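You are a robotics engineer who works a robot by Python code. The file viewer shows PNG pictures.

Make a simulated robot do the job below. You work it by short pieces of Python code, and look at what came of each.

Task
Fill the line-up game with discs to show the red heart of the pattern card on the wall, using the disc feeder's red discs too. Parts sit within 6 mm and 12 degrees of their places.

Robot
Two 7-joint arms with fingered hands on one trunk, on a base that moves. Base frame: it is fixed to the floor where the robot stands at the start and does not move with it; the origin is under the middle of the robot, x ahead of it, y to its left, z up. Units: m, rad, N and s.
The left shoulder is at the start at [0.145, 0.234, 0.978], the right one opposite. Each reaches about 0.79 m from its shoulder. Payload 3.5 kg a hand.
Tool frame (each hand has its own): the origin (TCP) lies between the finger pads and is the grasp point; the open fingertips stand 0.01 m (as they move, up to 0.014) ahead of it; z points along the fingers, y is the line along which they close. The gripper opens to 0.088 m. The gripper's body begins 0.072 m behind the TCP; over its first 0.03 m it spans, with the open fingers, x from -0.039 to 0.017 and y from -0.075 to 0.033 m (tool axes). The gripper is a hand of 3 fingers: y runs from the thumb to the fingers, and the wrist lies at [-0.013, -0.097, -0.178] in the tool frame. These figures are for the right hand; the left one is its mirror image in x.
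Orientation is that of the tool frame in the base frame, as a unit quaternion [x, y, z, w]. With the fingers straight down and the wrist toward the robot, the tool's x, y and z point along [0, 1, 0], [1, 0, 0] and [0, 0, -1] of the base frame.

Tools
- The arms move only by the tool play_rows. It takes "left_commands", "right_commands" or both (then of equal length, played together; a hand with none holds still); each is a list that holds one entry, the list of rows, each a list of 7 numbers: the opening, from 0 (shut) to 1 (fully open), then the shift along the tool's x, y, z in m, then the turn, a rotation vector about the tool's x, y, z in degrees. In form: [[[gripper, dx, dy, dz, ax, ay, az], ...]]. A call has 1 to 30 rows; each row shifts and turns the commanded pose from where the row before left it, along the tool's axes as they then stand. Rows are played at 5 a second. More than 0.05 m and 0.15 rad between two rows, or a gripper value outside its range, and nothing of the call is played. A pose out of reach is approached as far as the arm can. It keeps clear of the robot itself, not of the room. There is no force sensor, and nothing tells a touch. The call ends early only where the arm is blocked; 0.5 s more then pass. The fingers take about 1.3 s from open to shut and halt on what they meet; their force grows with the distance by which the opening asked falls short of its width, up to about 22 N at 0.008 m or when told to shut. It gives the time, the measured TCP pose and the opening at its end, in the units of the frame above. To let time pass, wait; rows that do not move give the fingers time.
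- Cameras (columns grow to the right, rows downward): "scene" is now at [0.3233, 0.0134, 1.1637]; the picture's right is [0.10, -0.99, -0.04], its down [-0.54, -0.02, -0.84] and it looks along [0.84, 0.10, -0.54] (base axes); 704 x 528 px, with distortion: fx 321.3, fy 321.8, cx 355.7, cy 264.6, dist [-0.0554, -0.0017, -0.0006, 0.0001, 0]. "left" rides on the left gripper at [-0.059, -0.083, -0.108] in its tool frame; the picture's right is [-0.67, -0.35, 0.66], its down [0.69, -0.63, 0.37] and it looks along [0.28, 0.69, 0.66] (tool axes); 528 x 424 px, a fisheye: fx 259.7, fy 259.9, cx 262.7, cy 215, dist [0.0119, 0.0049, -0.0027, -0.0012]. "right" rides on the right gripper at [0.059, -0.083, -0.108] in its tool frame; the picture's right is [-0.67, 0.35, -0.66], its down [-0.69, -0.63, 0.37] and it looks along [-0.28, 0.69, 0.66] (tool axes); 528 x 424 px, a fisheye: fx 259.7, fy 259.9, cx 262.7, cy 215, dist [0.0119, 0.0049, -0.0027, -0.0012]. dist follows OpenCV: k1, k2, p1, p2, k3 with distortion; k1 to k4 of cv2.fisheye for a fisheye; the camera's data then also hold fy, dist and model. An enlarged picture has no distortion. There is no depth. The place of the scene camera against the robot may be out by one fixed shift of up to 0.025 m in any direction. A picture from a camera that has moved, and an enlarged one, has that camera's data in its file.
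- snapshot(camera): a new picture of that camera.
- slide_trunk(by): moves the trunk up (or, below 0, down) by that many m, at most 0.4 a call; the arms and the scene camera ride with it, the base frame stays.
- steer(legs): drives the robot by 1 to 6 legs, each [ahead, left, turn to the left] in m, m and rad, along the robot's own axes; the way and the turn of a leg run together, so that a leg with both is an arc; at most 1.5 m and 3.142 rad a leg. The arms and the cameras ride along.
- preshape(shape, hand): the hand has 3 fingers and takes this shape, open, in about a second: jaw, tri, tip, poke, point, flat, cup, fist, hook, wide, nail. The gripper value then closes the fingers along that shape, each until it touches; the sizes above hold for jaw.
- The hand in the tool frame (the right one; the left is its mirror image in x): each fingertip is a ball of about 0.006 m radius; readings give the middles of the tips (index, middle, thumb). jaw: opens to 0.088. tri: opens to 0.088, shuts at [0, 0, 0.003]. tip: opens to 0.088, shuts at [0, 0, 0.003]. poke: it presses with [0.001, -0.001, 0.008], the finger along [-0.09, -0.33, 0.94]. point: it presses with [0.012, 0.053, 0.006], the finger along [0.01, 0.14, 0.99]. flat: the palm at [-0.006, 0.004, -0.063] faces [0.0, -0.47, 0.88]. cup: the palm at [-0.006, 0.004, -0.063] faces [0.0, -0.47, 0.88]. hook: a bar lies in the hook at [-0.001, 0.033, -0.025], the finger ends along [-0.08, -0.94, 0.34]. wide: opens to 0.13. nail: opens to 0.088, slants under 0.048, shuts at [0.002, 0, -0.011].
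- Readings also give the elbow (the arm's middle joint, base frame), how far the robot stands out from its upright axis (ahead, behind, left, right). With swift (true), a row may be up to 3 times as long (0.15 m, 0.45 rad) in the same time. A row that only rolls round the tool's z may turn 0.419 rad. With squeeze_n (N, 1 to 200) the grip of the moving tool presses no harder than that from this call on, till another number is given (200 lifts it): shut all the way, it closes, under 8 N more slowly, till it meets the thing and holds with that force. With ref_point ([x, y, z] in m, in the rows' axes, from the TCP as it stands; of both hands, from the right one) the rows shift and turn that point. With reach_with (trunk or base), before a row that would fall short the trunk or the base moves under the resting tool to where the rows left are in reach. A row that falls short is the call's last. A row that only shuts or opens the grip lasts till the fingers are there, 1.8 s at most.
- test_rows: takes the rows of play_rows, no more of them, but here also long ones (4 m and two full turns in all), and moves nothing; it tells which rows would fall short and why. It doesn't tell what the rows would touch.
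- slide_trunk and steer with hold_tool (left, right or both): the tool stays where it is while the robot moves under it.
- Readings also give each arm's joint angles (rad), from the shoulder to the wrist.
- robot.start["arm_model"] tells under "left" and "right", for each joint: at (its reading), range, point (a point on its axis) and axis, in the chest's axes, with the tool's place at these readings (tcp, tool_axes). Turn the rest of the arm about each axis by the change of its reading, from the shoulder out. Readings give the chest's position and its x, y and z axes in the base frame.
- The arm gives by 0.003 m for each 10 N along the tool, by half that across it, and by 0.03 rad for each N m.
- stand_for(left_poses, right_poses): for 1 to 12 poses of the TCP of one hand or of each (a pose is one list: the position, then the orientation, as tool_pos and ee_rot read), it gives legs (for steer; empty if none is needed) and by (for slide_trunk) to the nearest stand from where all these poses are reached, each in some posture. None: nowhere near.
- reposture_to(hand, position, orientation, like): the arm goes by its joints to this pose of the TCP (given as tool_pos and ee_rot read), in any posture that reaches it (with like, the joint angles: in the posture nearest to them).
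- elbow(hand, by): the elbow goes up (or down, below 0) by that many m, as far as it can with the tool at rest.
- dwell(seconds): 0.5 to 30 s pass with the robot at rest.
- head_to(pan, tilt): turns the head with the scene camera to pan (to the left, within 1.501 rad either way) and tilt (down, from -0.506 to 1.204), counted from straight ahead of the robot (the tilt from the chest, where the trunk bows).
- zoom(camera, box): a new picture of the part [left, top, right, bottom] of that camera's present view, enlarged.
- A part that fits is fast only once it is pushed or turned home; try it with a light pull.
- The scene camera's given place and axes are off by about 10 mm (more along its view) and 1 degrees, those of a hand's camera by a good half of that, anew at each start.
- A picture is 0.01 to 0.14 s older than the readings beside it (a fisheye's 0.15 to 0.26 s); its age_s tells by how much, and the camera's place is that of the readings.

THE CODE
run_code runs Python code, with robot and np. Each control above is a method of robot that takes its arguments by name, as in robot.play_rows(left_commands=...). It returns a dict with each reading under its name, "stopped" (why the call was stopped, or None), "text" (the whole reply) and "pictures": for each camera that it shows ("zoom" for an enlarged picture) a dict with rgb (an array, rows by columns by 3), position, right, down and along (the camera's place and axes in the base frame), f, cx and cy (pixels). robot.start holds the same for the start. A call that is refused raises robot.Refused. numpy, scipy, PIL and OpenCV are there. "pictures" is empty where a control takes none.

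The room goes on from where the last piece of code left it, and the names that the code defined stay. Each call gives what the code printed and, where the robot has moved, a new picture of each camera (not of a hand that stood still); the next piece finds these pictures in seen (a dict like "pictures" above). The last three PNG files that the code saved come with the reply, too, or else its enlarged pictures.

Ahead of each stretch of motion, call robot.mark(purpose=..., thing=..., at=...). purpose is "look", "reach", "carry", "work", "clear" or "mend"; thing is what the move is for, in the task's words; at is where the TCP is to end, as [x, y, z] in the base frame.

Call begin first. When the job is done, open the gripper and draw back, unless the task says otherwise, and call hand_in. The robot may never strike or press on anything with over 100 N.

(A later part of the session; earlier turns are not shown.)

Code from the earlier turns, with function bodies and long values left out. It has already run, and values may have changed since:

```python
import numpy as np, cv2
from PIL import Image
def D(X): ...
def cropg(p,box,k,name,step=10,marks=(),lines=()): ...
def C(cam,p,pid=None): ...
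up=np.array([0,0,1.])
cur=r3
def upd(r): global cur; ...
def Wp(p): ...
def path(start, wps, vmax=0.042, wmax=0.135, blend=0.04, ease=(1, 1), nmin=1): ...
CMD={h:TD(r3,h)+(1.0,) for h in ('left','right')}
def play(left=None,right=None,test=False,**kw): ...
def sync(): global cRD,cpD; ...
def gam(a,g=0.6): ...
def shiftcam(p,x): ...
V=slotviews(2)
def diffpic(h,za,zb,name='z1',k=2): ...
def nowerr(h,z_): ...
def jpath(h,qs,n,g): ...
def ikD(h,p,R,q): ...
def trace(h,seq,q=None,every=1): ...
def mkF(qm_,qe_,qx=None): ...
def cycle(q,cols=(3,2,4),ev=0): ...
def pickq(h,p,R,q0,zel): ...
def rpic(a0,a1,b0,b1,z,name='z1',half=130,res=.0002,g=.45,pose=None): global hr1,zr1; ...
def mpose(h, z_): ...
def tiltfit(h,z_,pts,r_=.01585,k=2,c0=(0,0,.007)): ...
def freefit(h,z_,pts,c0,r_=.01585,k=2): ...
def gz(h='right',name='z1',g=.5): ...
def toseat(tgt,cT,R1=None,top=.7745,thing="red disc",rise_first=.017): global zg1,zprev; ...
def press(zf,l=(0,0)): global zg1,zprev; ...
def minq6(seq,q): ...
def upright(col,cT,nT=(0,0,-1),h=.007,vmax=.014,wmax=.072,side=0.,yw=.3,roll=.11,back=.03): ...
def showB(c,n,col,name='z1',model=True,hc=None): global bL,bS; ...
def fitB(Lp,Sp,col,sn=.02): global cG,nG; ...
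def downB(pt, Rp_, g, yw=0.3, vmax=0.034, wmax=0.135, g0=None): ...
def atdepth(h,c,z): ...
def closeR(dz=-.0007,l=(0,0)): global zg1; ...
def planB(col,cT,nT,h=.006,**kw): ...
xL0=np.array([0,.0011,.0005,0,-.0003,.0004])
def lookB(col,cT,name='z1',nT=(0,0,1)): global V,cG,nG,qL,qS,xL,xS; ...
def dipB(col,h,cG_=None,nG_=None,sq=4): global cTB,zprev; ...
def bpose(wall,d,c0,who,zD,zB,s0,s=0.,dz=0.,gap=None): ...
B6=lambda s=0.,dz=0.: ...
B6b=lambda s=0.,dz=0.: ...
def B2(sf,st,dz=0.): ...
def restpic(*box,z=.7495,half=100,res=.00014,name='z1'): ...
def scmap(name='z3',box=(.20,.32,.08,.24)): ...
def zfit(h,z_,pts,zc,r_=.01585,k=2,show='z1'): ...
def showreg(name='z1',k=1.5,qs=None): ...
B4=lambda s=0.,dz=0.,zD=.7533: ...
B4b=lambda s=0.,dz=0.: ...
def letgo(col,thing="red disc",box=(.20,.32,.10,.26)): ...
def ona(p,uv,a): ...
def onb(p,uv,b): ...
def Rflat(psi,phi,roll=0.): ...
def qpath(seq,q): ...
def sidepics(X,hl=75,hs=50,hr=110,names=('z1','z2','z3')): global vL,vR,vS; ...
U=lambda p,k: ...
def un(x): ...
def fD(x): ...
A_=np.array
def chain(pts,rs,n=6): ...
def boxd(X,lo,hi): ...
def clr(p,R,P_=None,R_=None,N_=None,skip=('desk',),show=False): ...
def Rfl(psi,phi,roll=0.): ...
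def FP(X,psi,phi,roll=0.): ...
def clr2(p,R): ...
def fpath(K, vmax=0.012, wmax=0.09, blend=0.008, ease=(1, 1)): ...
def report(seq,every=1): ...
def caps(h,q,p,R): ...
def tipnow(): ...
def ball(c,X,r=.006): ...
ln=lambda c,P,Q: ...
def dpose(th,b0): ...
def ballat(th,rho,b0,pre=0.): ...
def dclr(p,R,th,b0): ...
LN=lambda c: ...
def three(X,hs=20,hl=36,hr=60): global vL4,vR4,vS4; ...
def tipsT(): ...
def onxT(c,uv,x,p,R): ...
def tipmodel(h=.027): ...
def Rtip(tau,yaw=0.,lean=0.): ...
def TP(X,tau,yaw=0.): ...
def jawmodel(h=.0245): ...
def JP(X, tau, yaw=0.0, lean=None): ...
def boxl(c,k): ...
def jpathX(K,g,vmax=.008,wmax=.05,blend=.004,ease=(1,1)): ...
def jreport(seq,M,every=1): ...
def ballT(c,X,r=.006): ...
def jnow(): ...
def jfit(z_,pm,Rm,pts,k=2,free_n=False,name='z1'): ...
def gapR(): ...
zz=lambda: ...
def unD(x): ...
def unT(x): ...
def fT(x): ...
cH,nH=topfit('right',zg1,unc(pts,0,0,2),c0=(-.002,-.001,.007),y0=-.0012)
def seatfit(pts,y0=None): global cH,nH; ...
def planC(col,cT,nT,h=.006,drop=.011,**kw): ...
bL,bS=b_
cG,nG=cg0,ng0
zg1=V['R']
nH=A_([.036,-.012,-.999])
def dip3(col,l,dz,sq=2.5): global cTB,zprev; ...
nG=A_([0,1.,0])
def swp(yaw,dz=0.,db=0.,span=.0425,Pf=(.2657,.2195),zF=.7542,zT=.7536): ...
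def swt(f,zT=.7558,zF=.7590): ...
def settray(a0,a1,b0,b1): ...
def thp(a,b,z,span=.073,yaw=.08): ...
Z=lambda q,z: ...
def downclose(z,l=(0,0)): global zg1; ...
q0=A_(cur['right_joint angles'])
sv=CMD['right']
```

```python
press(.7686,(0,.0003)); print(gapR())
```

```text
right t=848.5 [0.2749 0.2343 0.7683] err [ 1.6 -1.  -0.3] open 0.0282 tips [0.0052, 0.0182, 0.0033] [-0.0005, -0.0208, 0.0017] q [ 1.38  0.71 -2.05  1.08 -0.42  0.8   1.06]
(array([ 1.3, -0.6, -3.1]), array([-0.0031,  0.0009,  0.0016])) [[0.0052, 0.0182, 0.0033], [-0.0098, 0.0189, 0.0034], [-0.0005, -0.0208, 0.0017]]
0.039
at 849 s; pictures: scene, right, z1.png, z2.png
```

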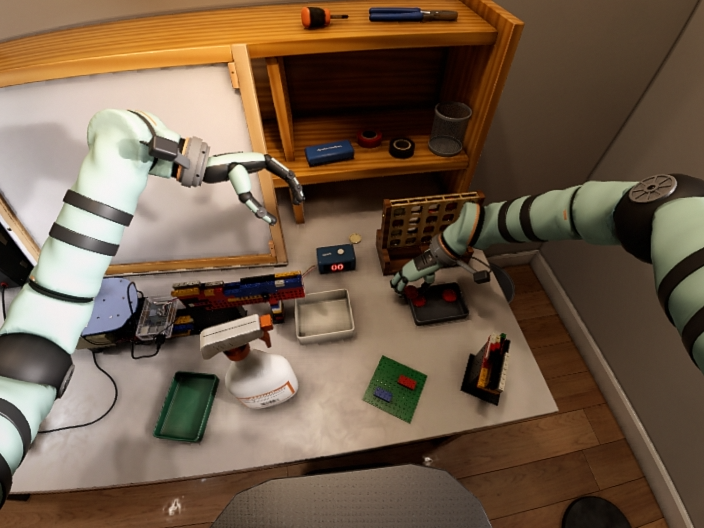

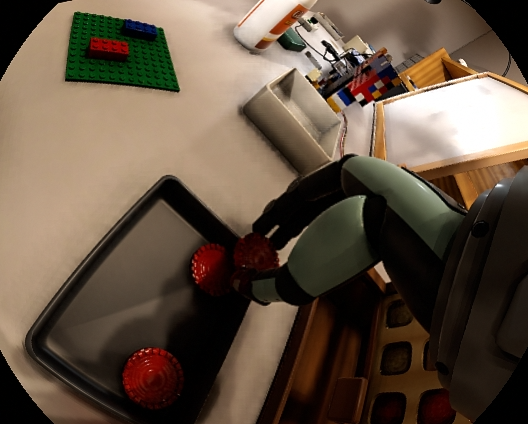

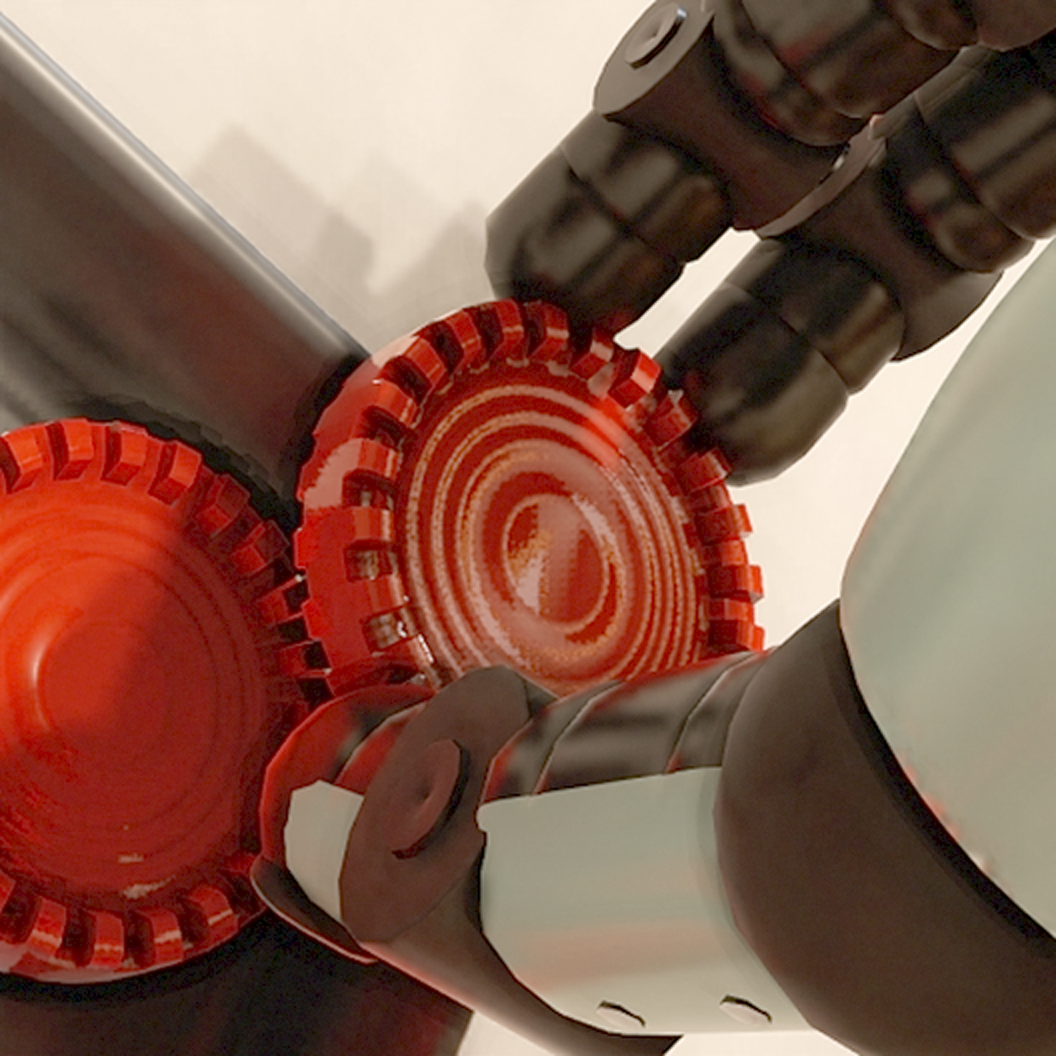

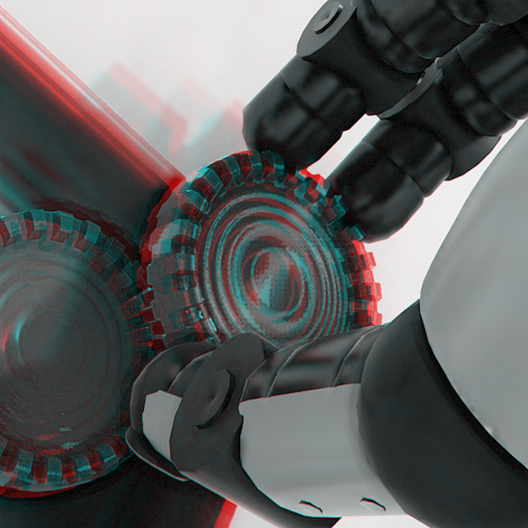

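```python
press(.7675); print(gapR())
```

```text
right t=849.1 [0.2732 0.2349 0.7673] err [-0.1 -0.4 -0.2] open 0.0282 tips [0.0052, 0.0182, 0.0033] [-0.0005, -0.0208, 0.0017] q [ 1.38  0.71 -2.05  1.08 -0.42  0.8   1.06]
(array([ 2.3, -1.2, -1.1]), array([-0.0044, -0.0023,  0.0014])) [[0.0052, 0.0182, 0.0033], [-0.0098, 0.0189, 0.0034], [-0.0005, -0.0208, 0.0017]]
0.039
at 849 s; pictures: scene, z1.png, z2.png
```

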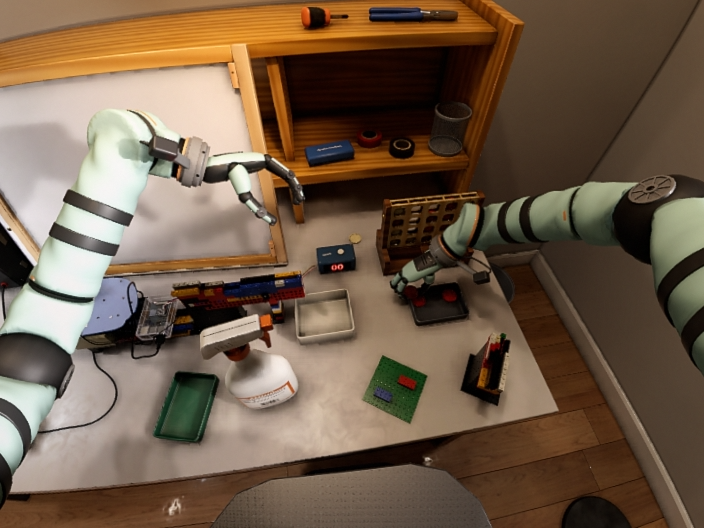

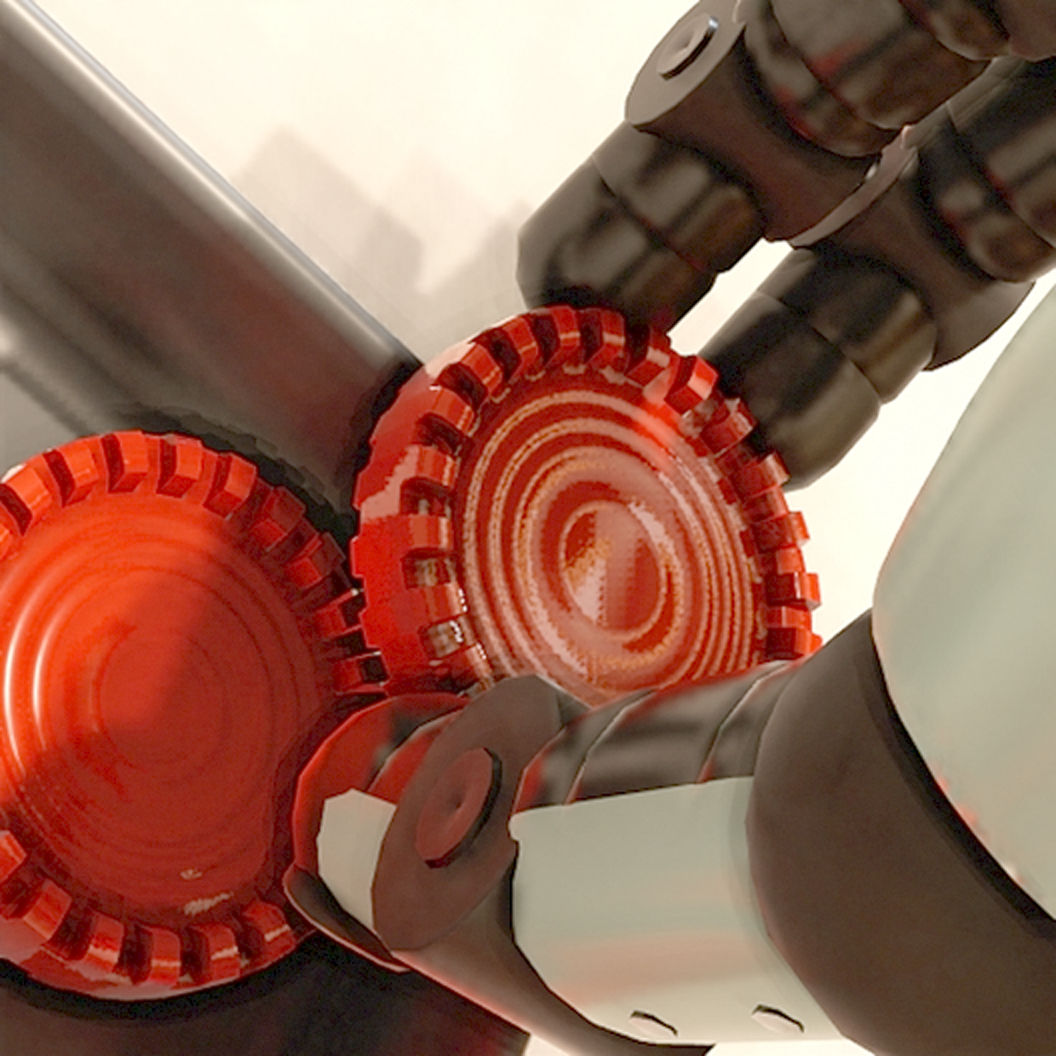

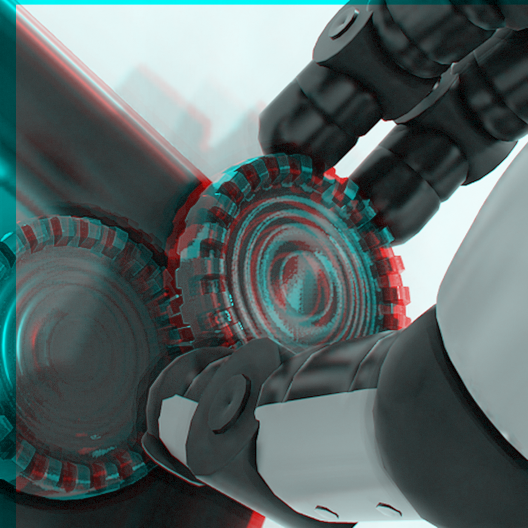

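```python
pts=[(521,316),(566,306),(620,314),(670,340),(715,371),(748,407),(782,458),(804,513),(817,575),(821,640),(470,343),(437,378),(417,418),(402,482),(402,548),(420,628),(432,655)]
seatfit(pts,-.0003); seatfit(pts,-.0012)
cTB=cH+A_([-.0009,-.0014,.0012]); nH=nH-A_([.02,-.01,0]); nH/=np.linalg.norm(nH); print(cTB,nH)
for yw in (.45,.55): seq,Kf=planC(2,cTB,nH,yw=yw,vmax=.0155,wmax=.083,back=.022,roll=.12)
```

```text
circle through balls [-3.19 -0.49 20.49]
disc in tool [-2.59 -0.24  3.99] [ 0.044 -0.03  -0.999] r 15.65 rms 0.56
ball heights over top [-2.4 -3.2  0.1] radii [20.  20.5 20.6]
circle through balls [-3.19 -0.49 20.49]
disc in tool [-2.   -1.13  2.91] [ 0.043 -0.029 -0.999] r 15.52 rms 0.65
ball heights over top [-3.5 -4.3 -1.1] radii [20.6 21.5 19.7]
[-0.0029 -0.0025  0.0041] [ 0.0231 -0.0187 -0.9996]
min q6 0.17 right 29 rows lego 0.048 margin 0.50 dq 0.11 err 0.0001 [ 0.48  0.67 -0.52  1.48 -0.41  0.25 -0.41] elbow [-0.06  0.02  0.98]
min q6 0.17 right 30 rows lego 0.049 margin 0.50 dq 0.11 err 0.0001 [ 0.49  0.69 -0.54  1.48 -0.31  0.25 -0.48] elbow [-0.05  0.02  0.98]
at 849 s; pictures: z1.png
```

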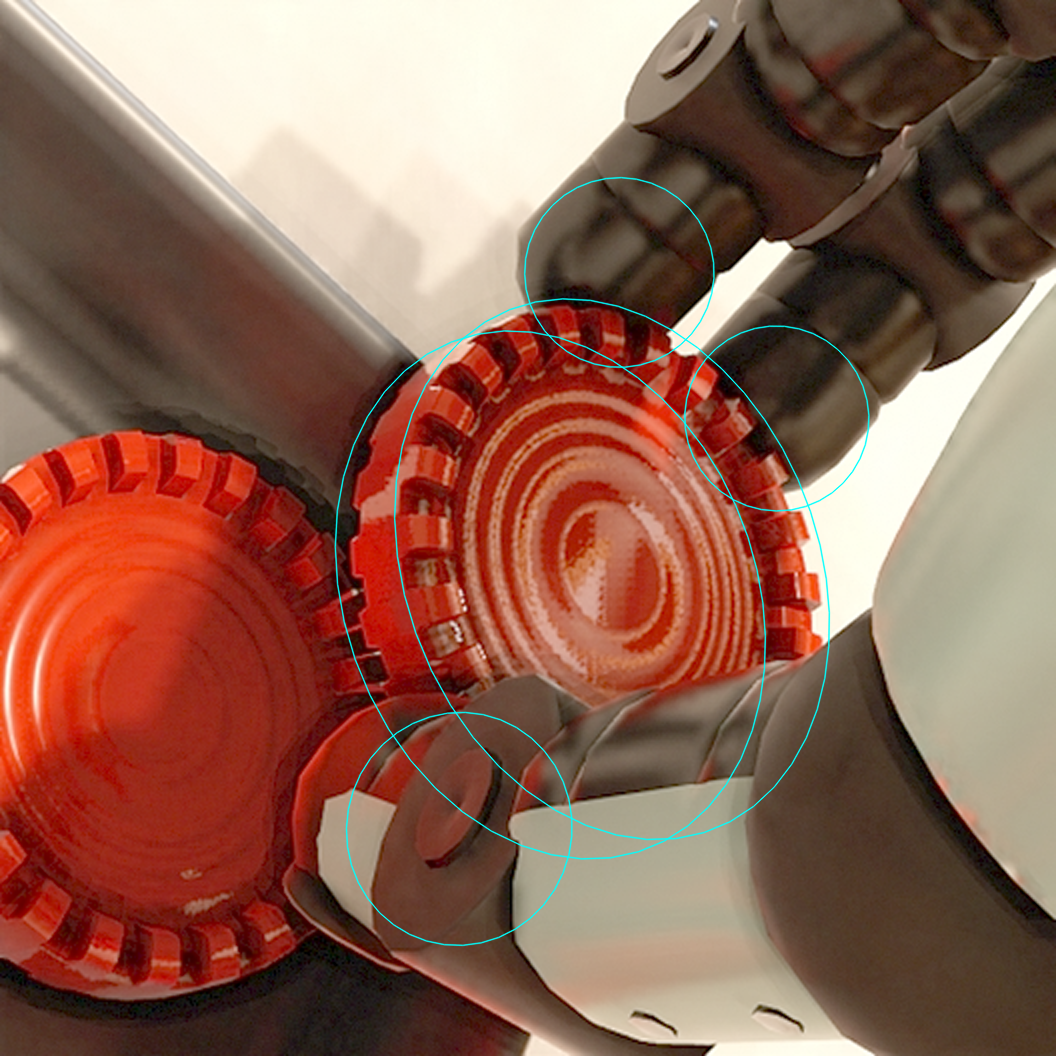

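```python
cTB=A_([-.0034,-.0021,.0061])
seq,Kf=planC(2,cTB,nH,yw=.5,vmax=.0155,wmax=.083,back=.016,roll=.12)
Q=qpath(seq,A_(cur['right_joint angles']))
for s_,q in list(zip(seq,Q))[12:]: print(np.round(s_[0],4),np.round(q,2),end=''); clr(s_[0],s_[1],*jawmodel(.021),show=True)
o=play(right=seq,test=True)
```

```text
min q6 0.18 right 29 rows lego 0.048 margin 0.50 dq 0.11 err 0.0001 [ 0.48  0.68 -0.53  1.49 -0.35  0.25 -0.45] elbow [-0.06  0.02  0.98]
[0.3088 0.2264 0.8677] [ 1.25  1.04 -1.66  1.4  -0.46  0.71  0.39]    frame 62.1(thumb), tab 66.0(thumb), postL 67.2(middle), stem 76.7(thumb), cheekL 80.8(index)
[0.3126 0.2255 0.8757] [ 1.22  1.06 -1.6   1.4  -0.46  0.74  0.3 ]    frame 57.3(thumb), postL 64.9(middle), tab 71.0(thumb), stem 82.2(thumb), cheekL 85.9(index)
[0.3169 0.2246 0.8831] [ 1.19  1.07 -1.55  1.42 -0.45  0.72  0.23]    frame 52.7(thumb), postL 61.6(middle), tab 76.2(thumb), stem 87.7(thumb), cheekL 90.4(index)
[0.3218 0.2237 0.8893] [ 1.14  1.09 -1.49  1.46 -0.41  0.64  0.19]    frame 48.3(thumb), postL 56.7(middle), tab 81.0(thumb), stem 92.7(thumb), cheekL 93.9(index)
[0.3268 0.2228 0.8955] [ 1.08  1.11 -1.43  1.5  -0.37  0.55  0.16]    frame 43.9(thumb), postL 51.8(middle), tab 86.0(thumb), cheekL 97.8(index), stem 97.8(thumb)
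[0.3318 0.2219 0.9016] [ 1.02  1.12 -1.35  1.54 -0.33  0.48  0.11]    frame 39.6(thumb), postL 47.1(middle), tab 91.4(thumb), lego 96.7(cam), cheekL 102.5(index)
[0.3368 0.221  0.9078] [ 0.95  1.11 -1.26  1.56 -0.29  0.41  0.06]    frame 35.3(thumb), postL 42.7(middle), lego 92.8(cam), tab 97.1(thumb), postR 107.6(thumb)
[0.3417 0.2201 0.9139] [ 0.87  1.1  -1.16  1.59 -0.26  0.34 -0.  ]    frame 31.0(thumb), postL 38.7(middle), lego 89.4(cam), tab 102.9(thumb), postR 105.6(thumb)
[0.3467 0.2192 0.9201] [ 0.78  1.07 -1.06  1.61 -0.24  0.29 -0.06]    frame 26.8(thumb), postL 35.1(middle), lego 86.8(cam), postR 103.8(thumb), tab 109.0(thumb)
[0.3517 0.2183 0.9262] [ 0.7   1.03 -0.95  1.62 -0.24  0.24 -0.13]    frame 22.6(thumb), postL 33.0(middle), lego 85.0(cam), postR 102.0(thumb), tab 115.0(thumb)
[0.3567 0.2174 0.9324] [ 0.63  0.98 -0.84  1.62 -0.24  0.21 -0.19]    frame 19.7(thumb), postL 31.4(index), lego 84.3(cam), postR 100.6(thumb), tright 114.6(cam)
[0.3616 0.2165 0.9386] [ 0.56  0.92 -0.74  1.62 -0.26  0.19 -0.26]    frame 18.6(thumb), postL 29.2(index), lego 84.9(cam), postR 99.5(thumb), tright 110.2(cam)
[0.3666 0.2156 0.9447] [ 0.5   0.84 -0.65  1.61 -0.29  0.18 -0.32]    frame 19.7(thumb), postL 29.3(index), lego 81.0(wrist), postR 98.8(thumb), tright 105.9(cam)
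[0.3721 0.2147 0.9506] [ 0.46  0.76 -0.56  1.6  -0.32  0.18 -0.39]    frame 22.2(thumb), postL 30.2(index), lego 74.9(wrist), postR 98.4(thumb), tright 102.2(cam)
[0.383  0.2144 0.953 ] [ 0.47  0.72 -0.54  1.55 -0.33  0.2  -0.42]    frame 21.7(thumb), postL 27.9(index), lego 78.1(wrist), postR 96.8(thumb), tright 101.0(cam)
[0.3892 0.2144 0.9458] [ 0.48  0.69 -0.54  1.5  -0.34  0.24 -0.44]    frame 13.5(thumb), postL 22.0(index), lego 76.5(wrist), tright 93.8(cam), postR 94.7(thumb)
[0.3892 0.2144 0.9408] [ 0.48  0.68 -0.53  1.49 -0.35  0.25 -0.45]    frame 8.6(thumb), postL 19.5(index), lego 72.9(wrist), tright 88.8(cam), tfar 91.8(cam)
TEST every row is in reach
right fingertips at the last pose, as now bent (base frame): [[1.423, -0.363, 0.937], [1.424, -0.364, 0.952], [1.445, -0.396, 0.937]]
at 849 s; pictures: scene
```

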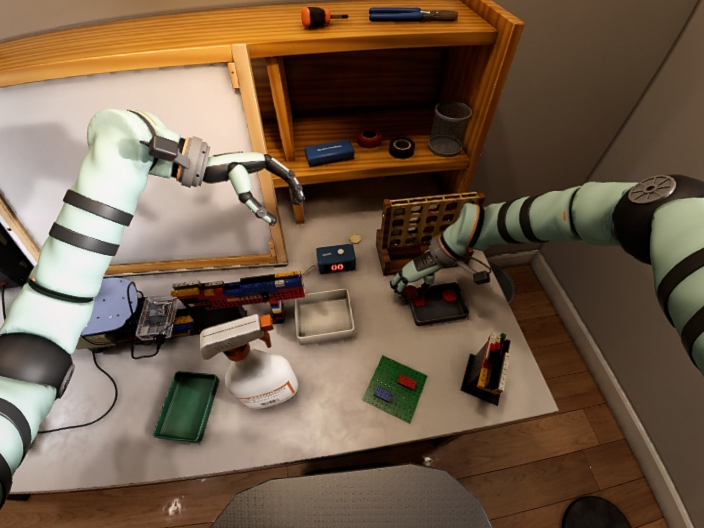

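```python
robot.mark(purpose="carry", thing="red disc to column 2", at=Wp(Kf[0]-up*.009))
zprev=zg1; play(right=seq,squeeze_n=2.2)
lookB(2,cTB,nT=-nH); diffpic('right',zprev,V['R'],'z2',k=1); showreg('z3',k=1.2); print(cur['right_fingertips'],nowerr('right',V['R']))
```

```text
right t=855.2 [0.3896 0.2145 0.9392] err [ 0.4  0.2 -1.6] open 0.0269 tips [0.0052, 0.0182, 0.0033] [-0.0004, -0.0221, 0.003] q [ 0.49  0.68 -0.54  1.47 -0.37  0.26 -0.45]
by pose: u -0.31 w 1.18 h 4.11 [-0.007  1.    -0.002] xL [-0.1  1.9  0.9 -0.  -2.3  5.8] xS [-0.3  0.8 -0.5 -0.  -1.6  2. ]
[[0.0052, 0.0182, 0.0033], [-0.01, 0.0204, 0.0032], [-0.0004, -0.0221, 0.003]] (array([ 1.9,  0.3, -2.1]), array([-0.0026,  0.0007,  0.0075]))
at 855 s; pictures: scene, right, z1.png, z2.png, z3.png
```

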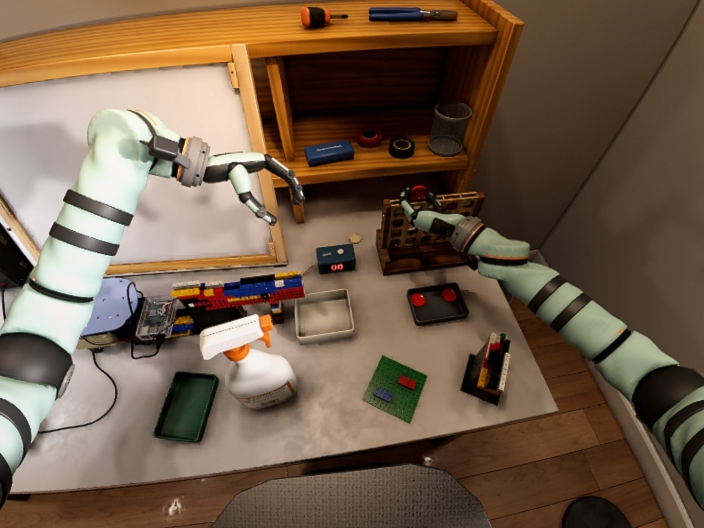

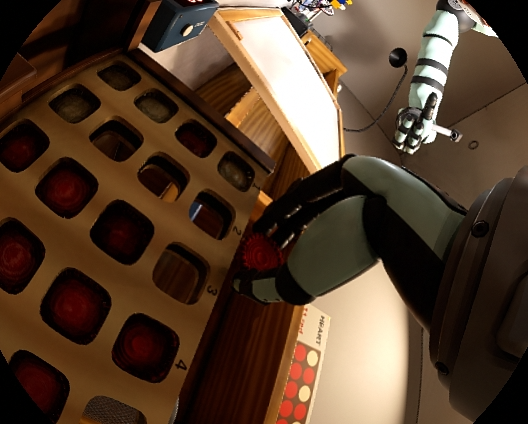

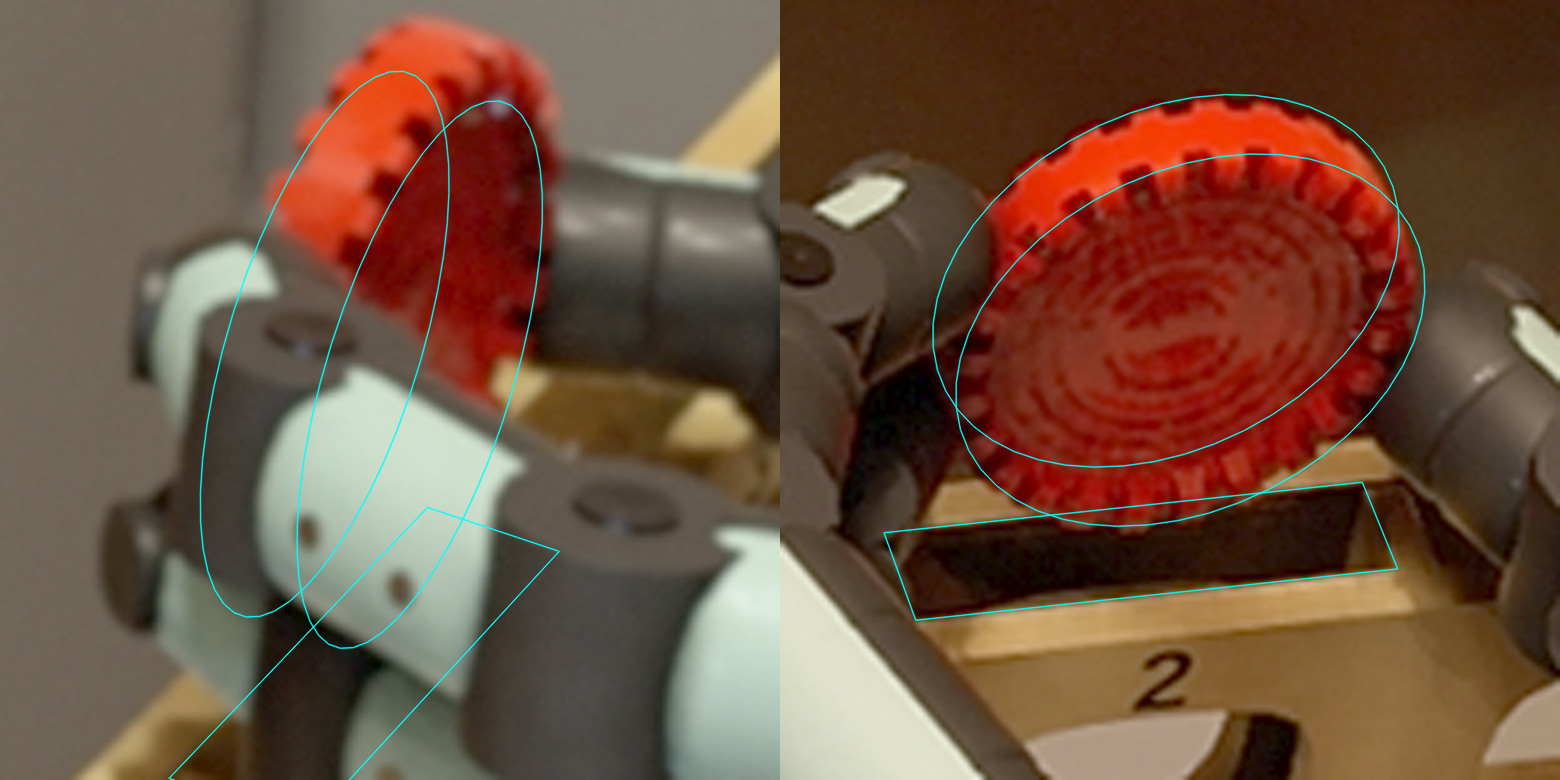

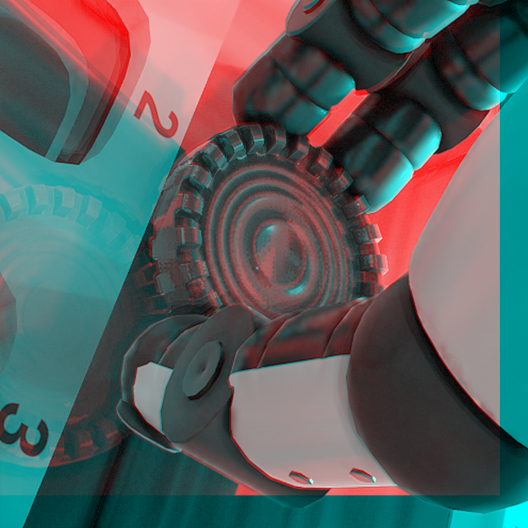

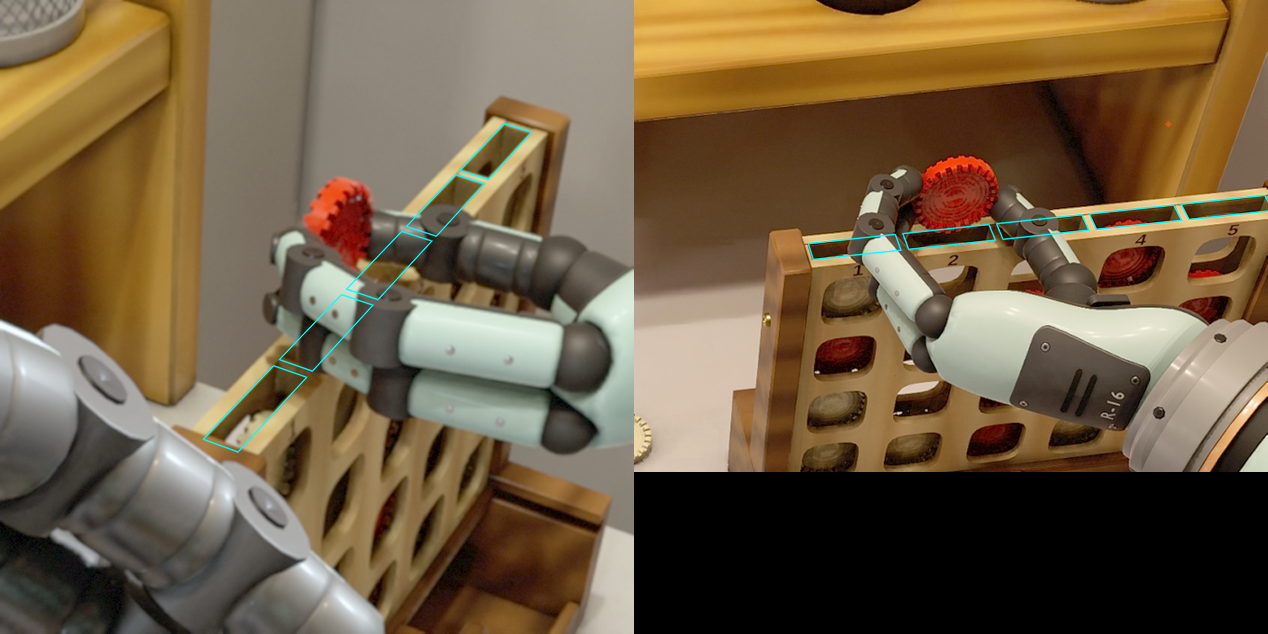

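```python
import dis
Lc=C('left',V['L']); res=[]
for x0 in (xL0,A_([-.0022,-.0004,.0027,0,-.002,0]),A_([0,0,.003,0,0,0]),A_([0,-.001,-.002,0,0,0]),np.zeros(6),A_([0,.001,-.002,0,0,0])):
    x,n=register1([Lc],x0,.0018,False); print(np.round(x*1e3,1),n); res.append(x)
showreg('z1',k=1.9,qs=[shiftcam(Lc,res[0]),shiftcam(Lc,res[1])]); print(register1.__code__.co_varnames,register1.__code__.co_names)
```

```text
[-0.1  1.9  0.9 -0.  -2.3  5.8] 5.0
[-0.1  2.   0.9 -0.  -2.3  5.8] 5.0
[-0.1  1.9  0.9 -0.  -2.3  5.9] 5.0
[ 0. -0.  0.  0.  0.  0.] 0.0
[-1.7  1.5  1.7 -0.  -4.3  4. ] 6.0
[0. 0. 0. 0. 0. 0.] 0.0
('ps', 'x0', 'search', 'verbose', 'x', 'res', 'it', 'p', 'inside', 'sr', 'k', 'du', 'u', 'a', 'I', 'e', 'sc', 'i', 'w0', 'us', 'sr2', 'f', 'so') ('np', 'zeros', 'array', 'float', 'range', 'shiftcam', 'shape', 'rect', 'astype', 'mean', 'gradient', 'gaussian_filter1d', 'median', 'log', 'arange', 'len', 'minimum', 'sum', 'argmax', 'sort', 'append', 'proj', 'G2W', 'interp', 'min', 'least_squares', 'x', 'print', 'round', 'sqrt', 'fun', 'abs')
at 855 s; pictures: none, as the robot has not moved
```

```python
showreg('r1',k=2,qs=[shiftcam(Lc,res[0])]); showreg('r2',k=2,qs=[Lc]); print(nowerr('left',V['L']))
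```

```text
(array([2.1, 0.3, 0. ]), array([-0.0003,  0.0023,  0.001 ]))
at 855 s; pictures: r1.png, r2.png
```

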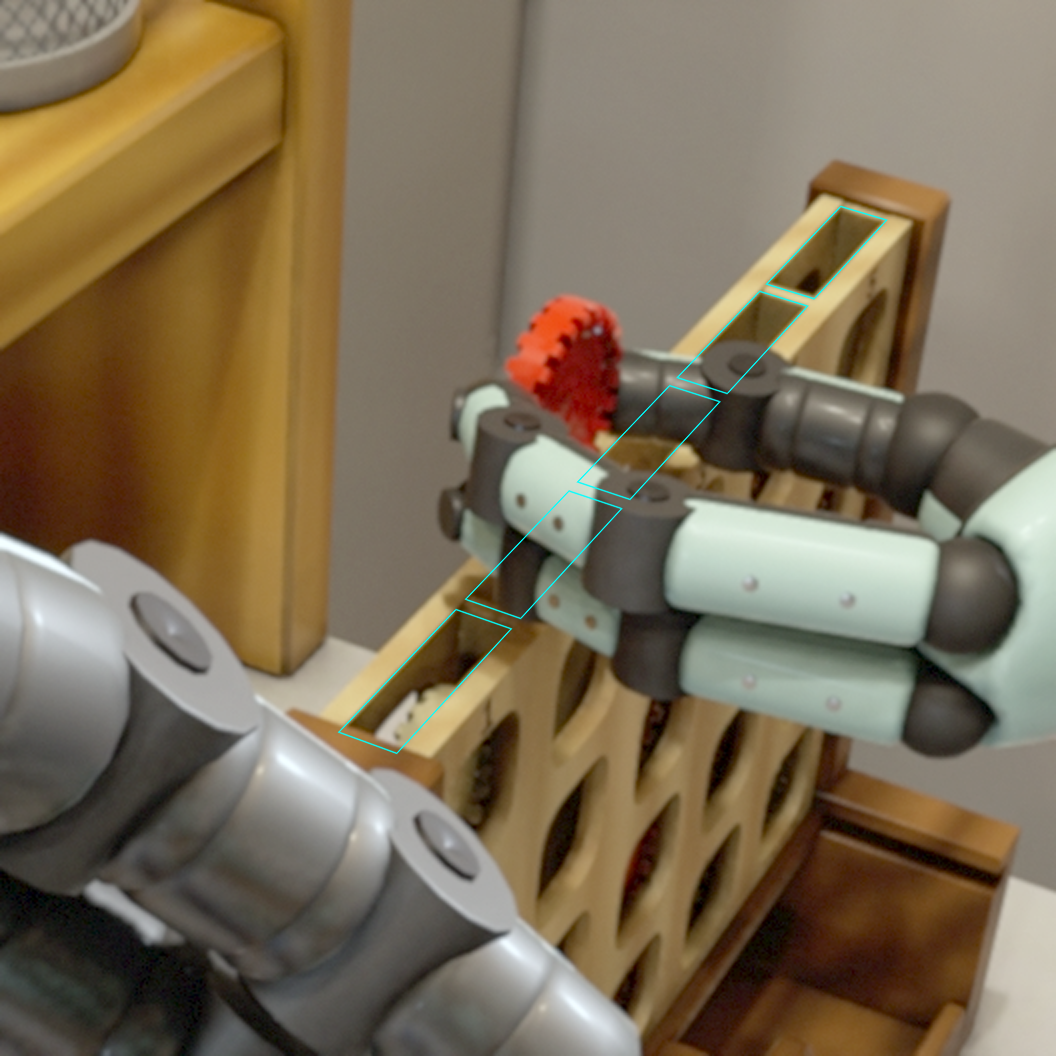

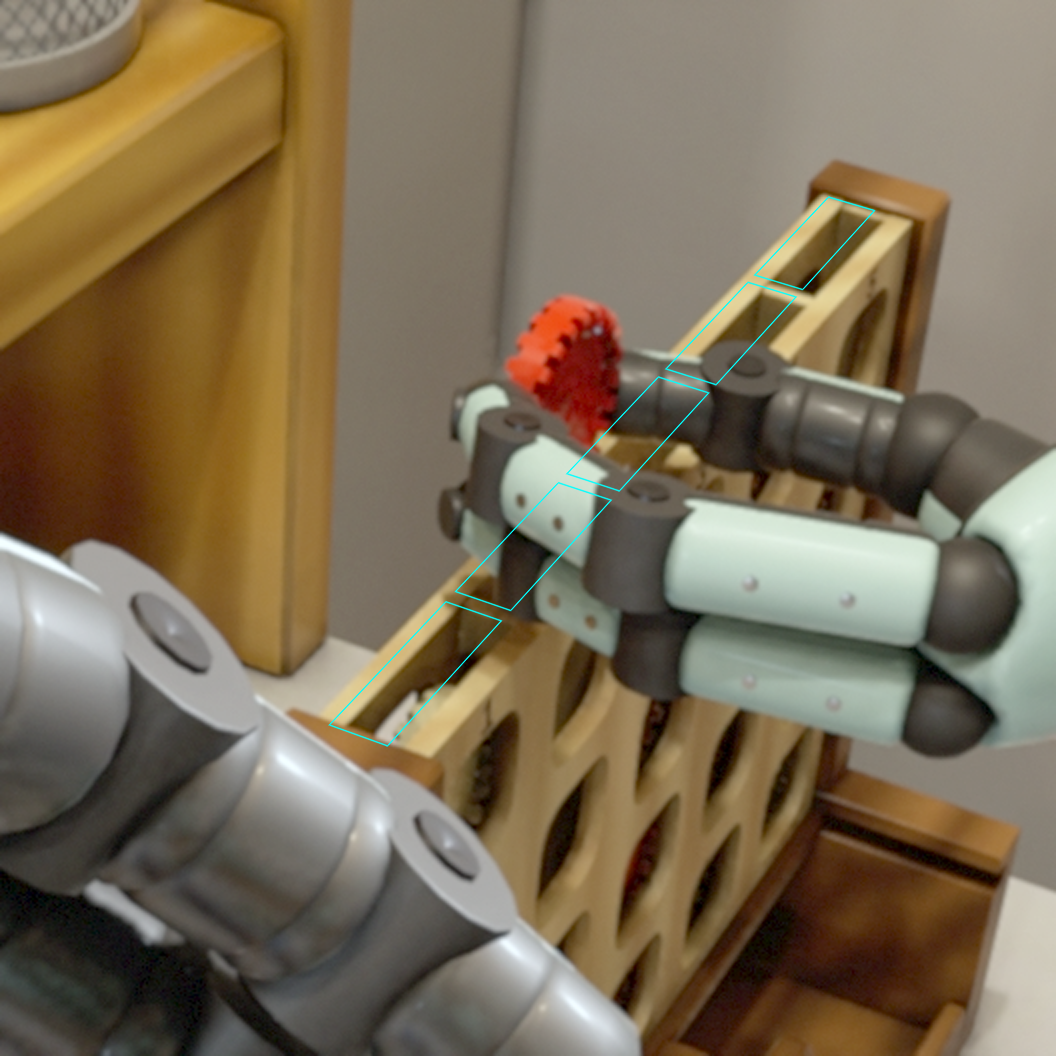

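```python
Lp=[(266,188),(297,128),(330,78),(360,42),(395,19),(430,16),(475,25),(520,45),(548,75),(560,115),(561,160),(553,230),(543,295),(530,350)]
Sp=[(990,205),(1022,168),(1070,135),(1120,114),(1180,102),(1235,98),(1290,106),(1338,132),(1372,170),(1397,215),(1413,262),(1413,310),(1400,355),(1375,400),(1338,442),(1290,476),(1245,500),(1190,520),(1135,532),(1078,525),(1030,510),(990,480),(965,440),(955,400)]
cg0,ng0=cG.copy(),nG.copy(); b_=(bL,bS)
fitB(Lp,Sp,2,sn=.05); bL,bS=b_; cG,nG=cg0,ng0
fitB(Lp,Sp,2,sn=.01)
Image.fromarray(cropg(dict(rgb=gam(V['R']['rgb'],.4)),(0,0,528,528),2,None)).save('z2.png')
```

```text
LS: u -1.10 w -0.28 n [-0.094  0.995 -0.042] foot w -0.95 h 5.60 pad [ 5.71 -0.38] rms 1.96
LS: u -0.94 w 0.27 n [-0.05   0.999 -0.011] foot w 0.09 h 5.11 pad [ 5.55 -0.26] rms 2.23
at 855 s; pictures: z1.png, z2.png
```

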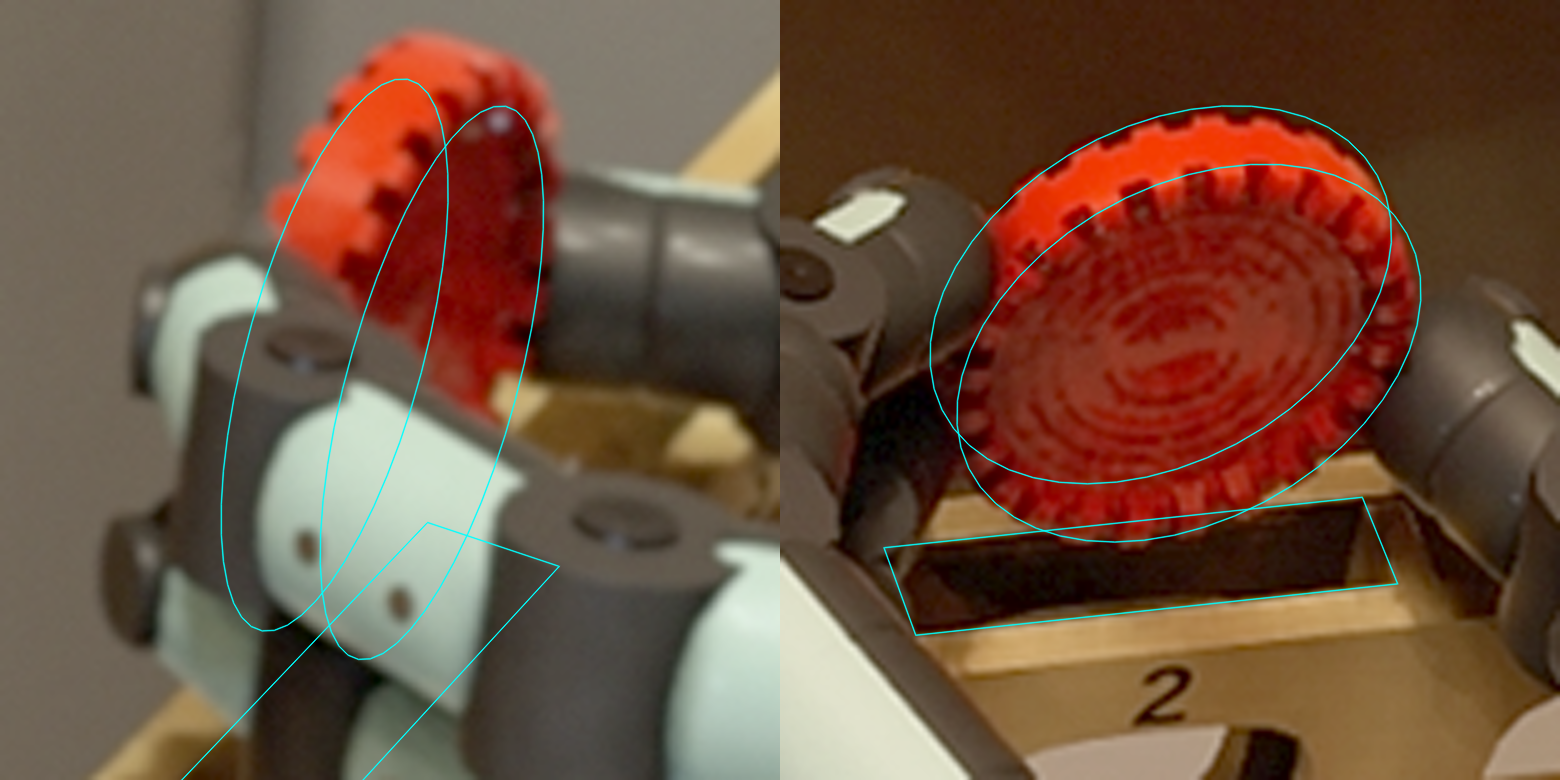

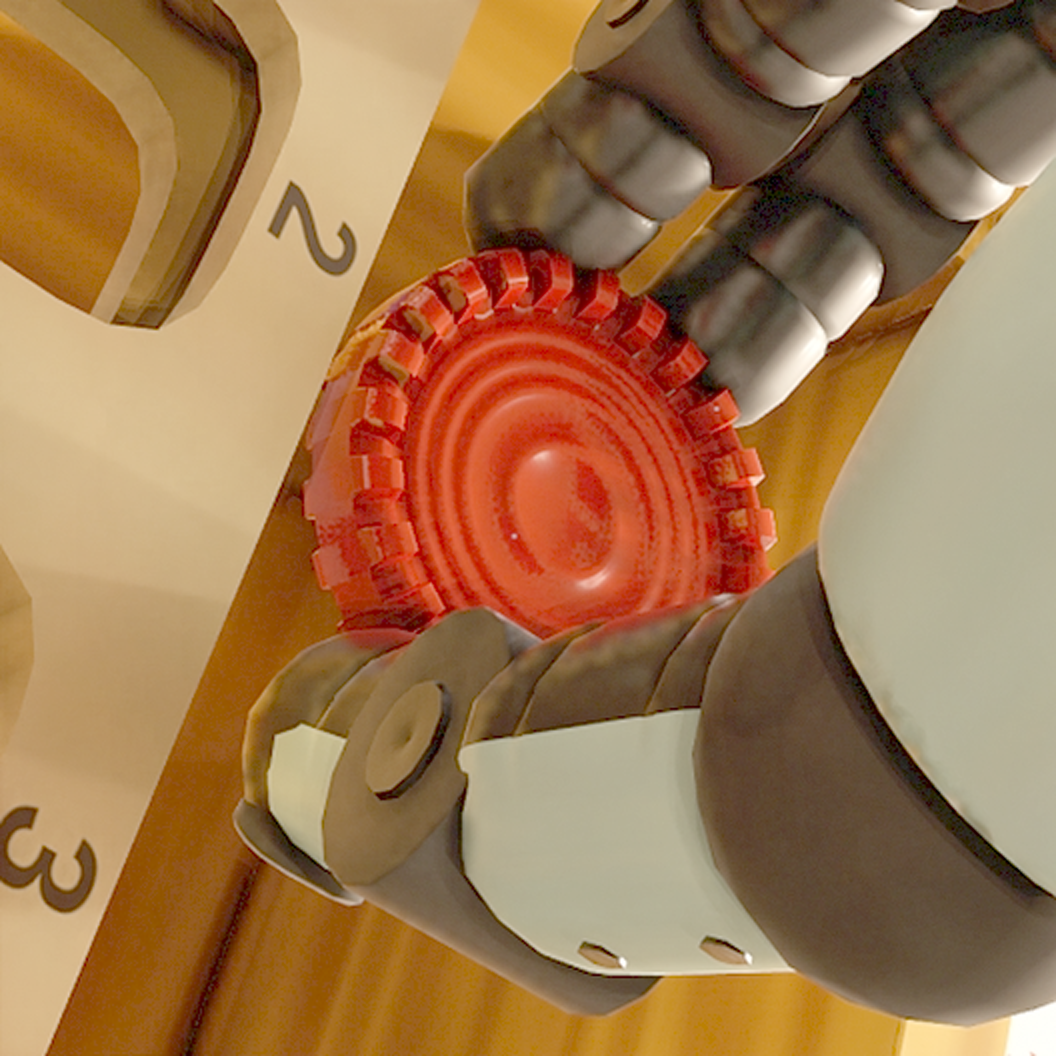

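```python
print({k:V[k].get('age_s') for k in V}); Vold=V
lookB(2,cTB,nT=-nH); print({k:V[k].get('age_s') for k in V}, list(V['L'].keys()))
r_=robot.snapshot(camera='left'); print(r_['text'][:400])
```

```text
{'S': 0.131, 'L': 0.247, 'R': 0.183}
by pose: u -0.31 w 1.18 h 4.11 [-0.007  1.    -0.002] xL [-1.5  1.4  1.6 -0.  -4.6  5.4] xS [-1.6 -1.3  1.5 -0.  -2.2  1.6]
{'S': 0.131, 'L': 0.247, 'R': 0.183} ['position', 'right', 'down', 'along', 'f', 'cx', 'cy', 'age_s', 'rgb']
taken
at 855 s; pictures: z1.png
```

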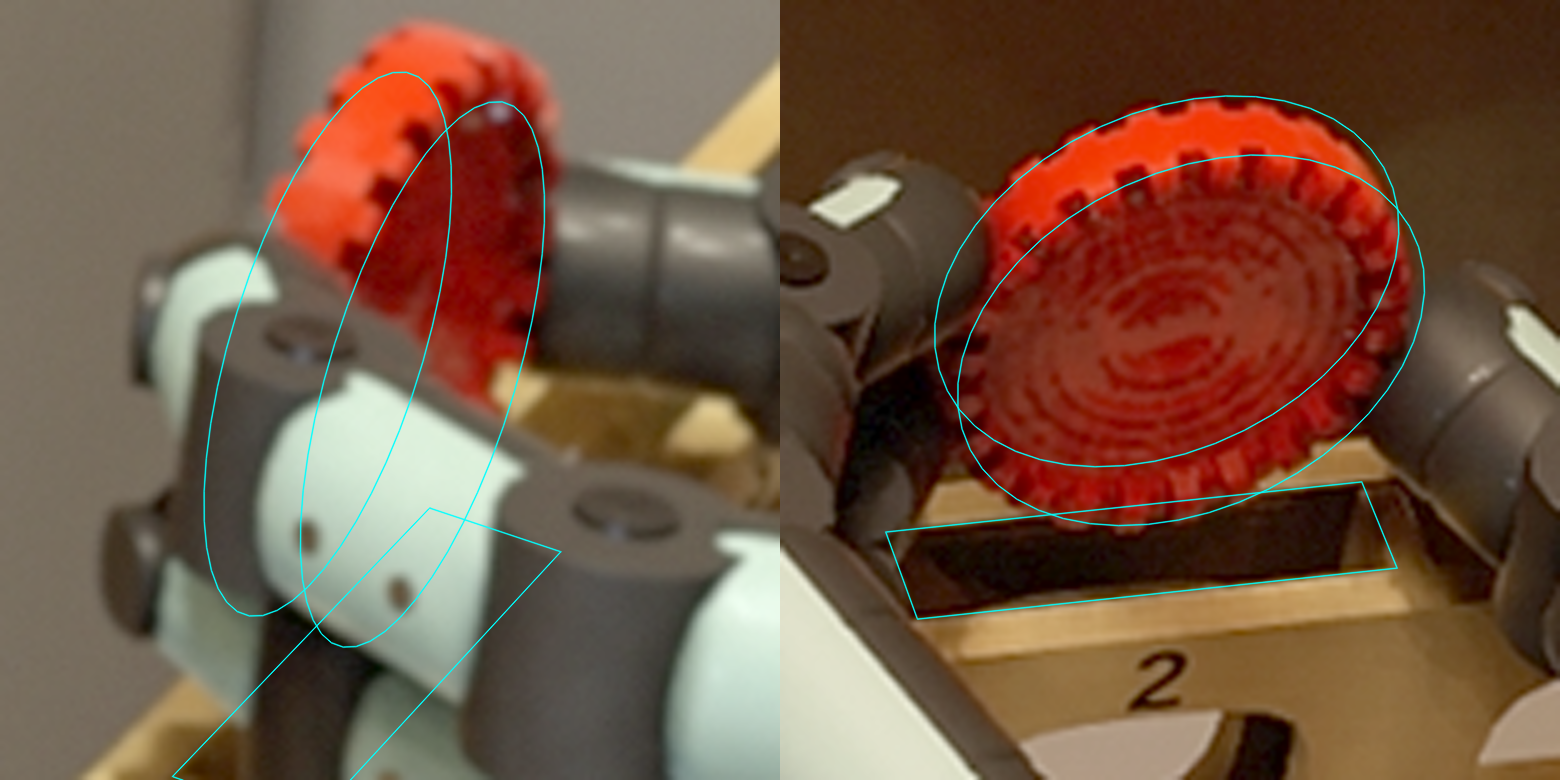

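```python
upd(robot.dwell(seconds=.5)); zprev=V['R']
lookB(2,cTB,nT=-nH); diffpic('right',zprev,V['R'],'z2',k=1); print(cur['right_fingertips'],nowerr('right',V['R']))
```

```text
by pose: u -0.30 w 1.41 h 4.07 [-0.007  1.    -0.003] xL [ -3.3   0.5   2.5  -0.1 -10.4   1.5] xS [-6.1 -8.3  8.4 -0.  -2.3  1. ]
[[0.0052, 0.0182, 0.0033], [-0.01, 0.0204, 0.0032], [-0.0004, -0.0221, 0.003]] (array([ 2.1,  0.3, -2.2]), array([-0.003 ,  0.002 ,  0.0071]))
at 856 s; pictures: scene, z1.png, z2.png
```

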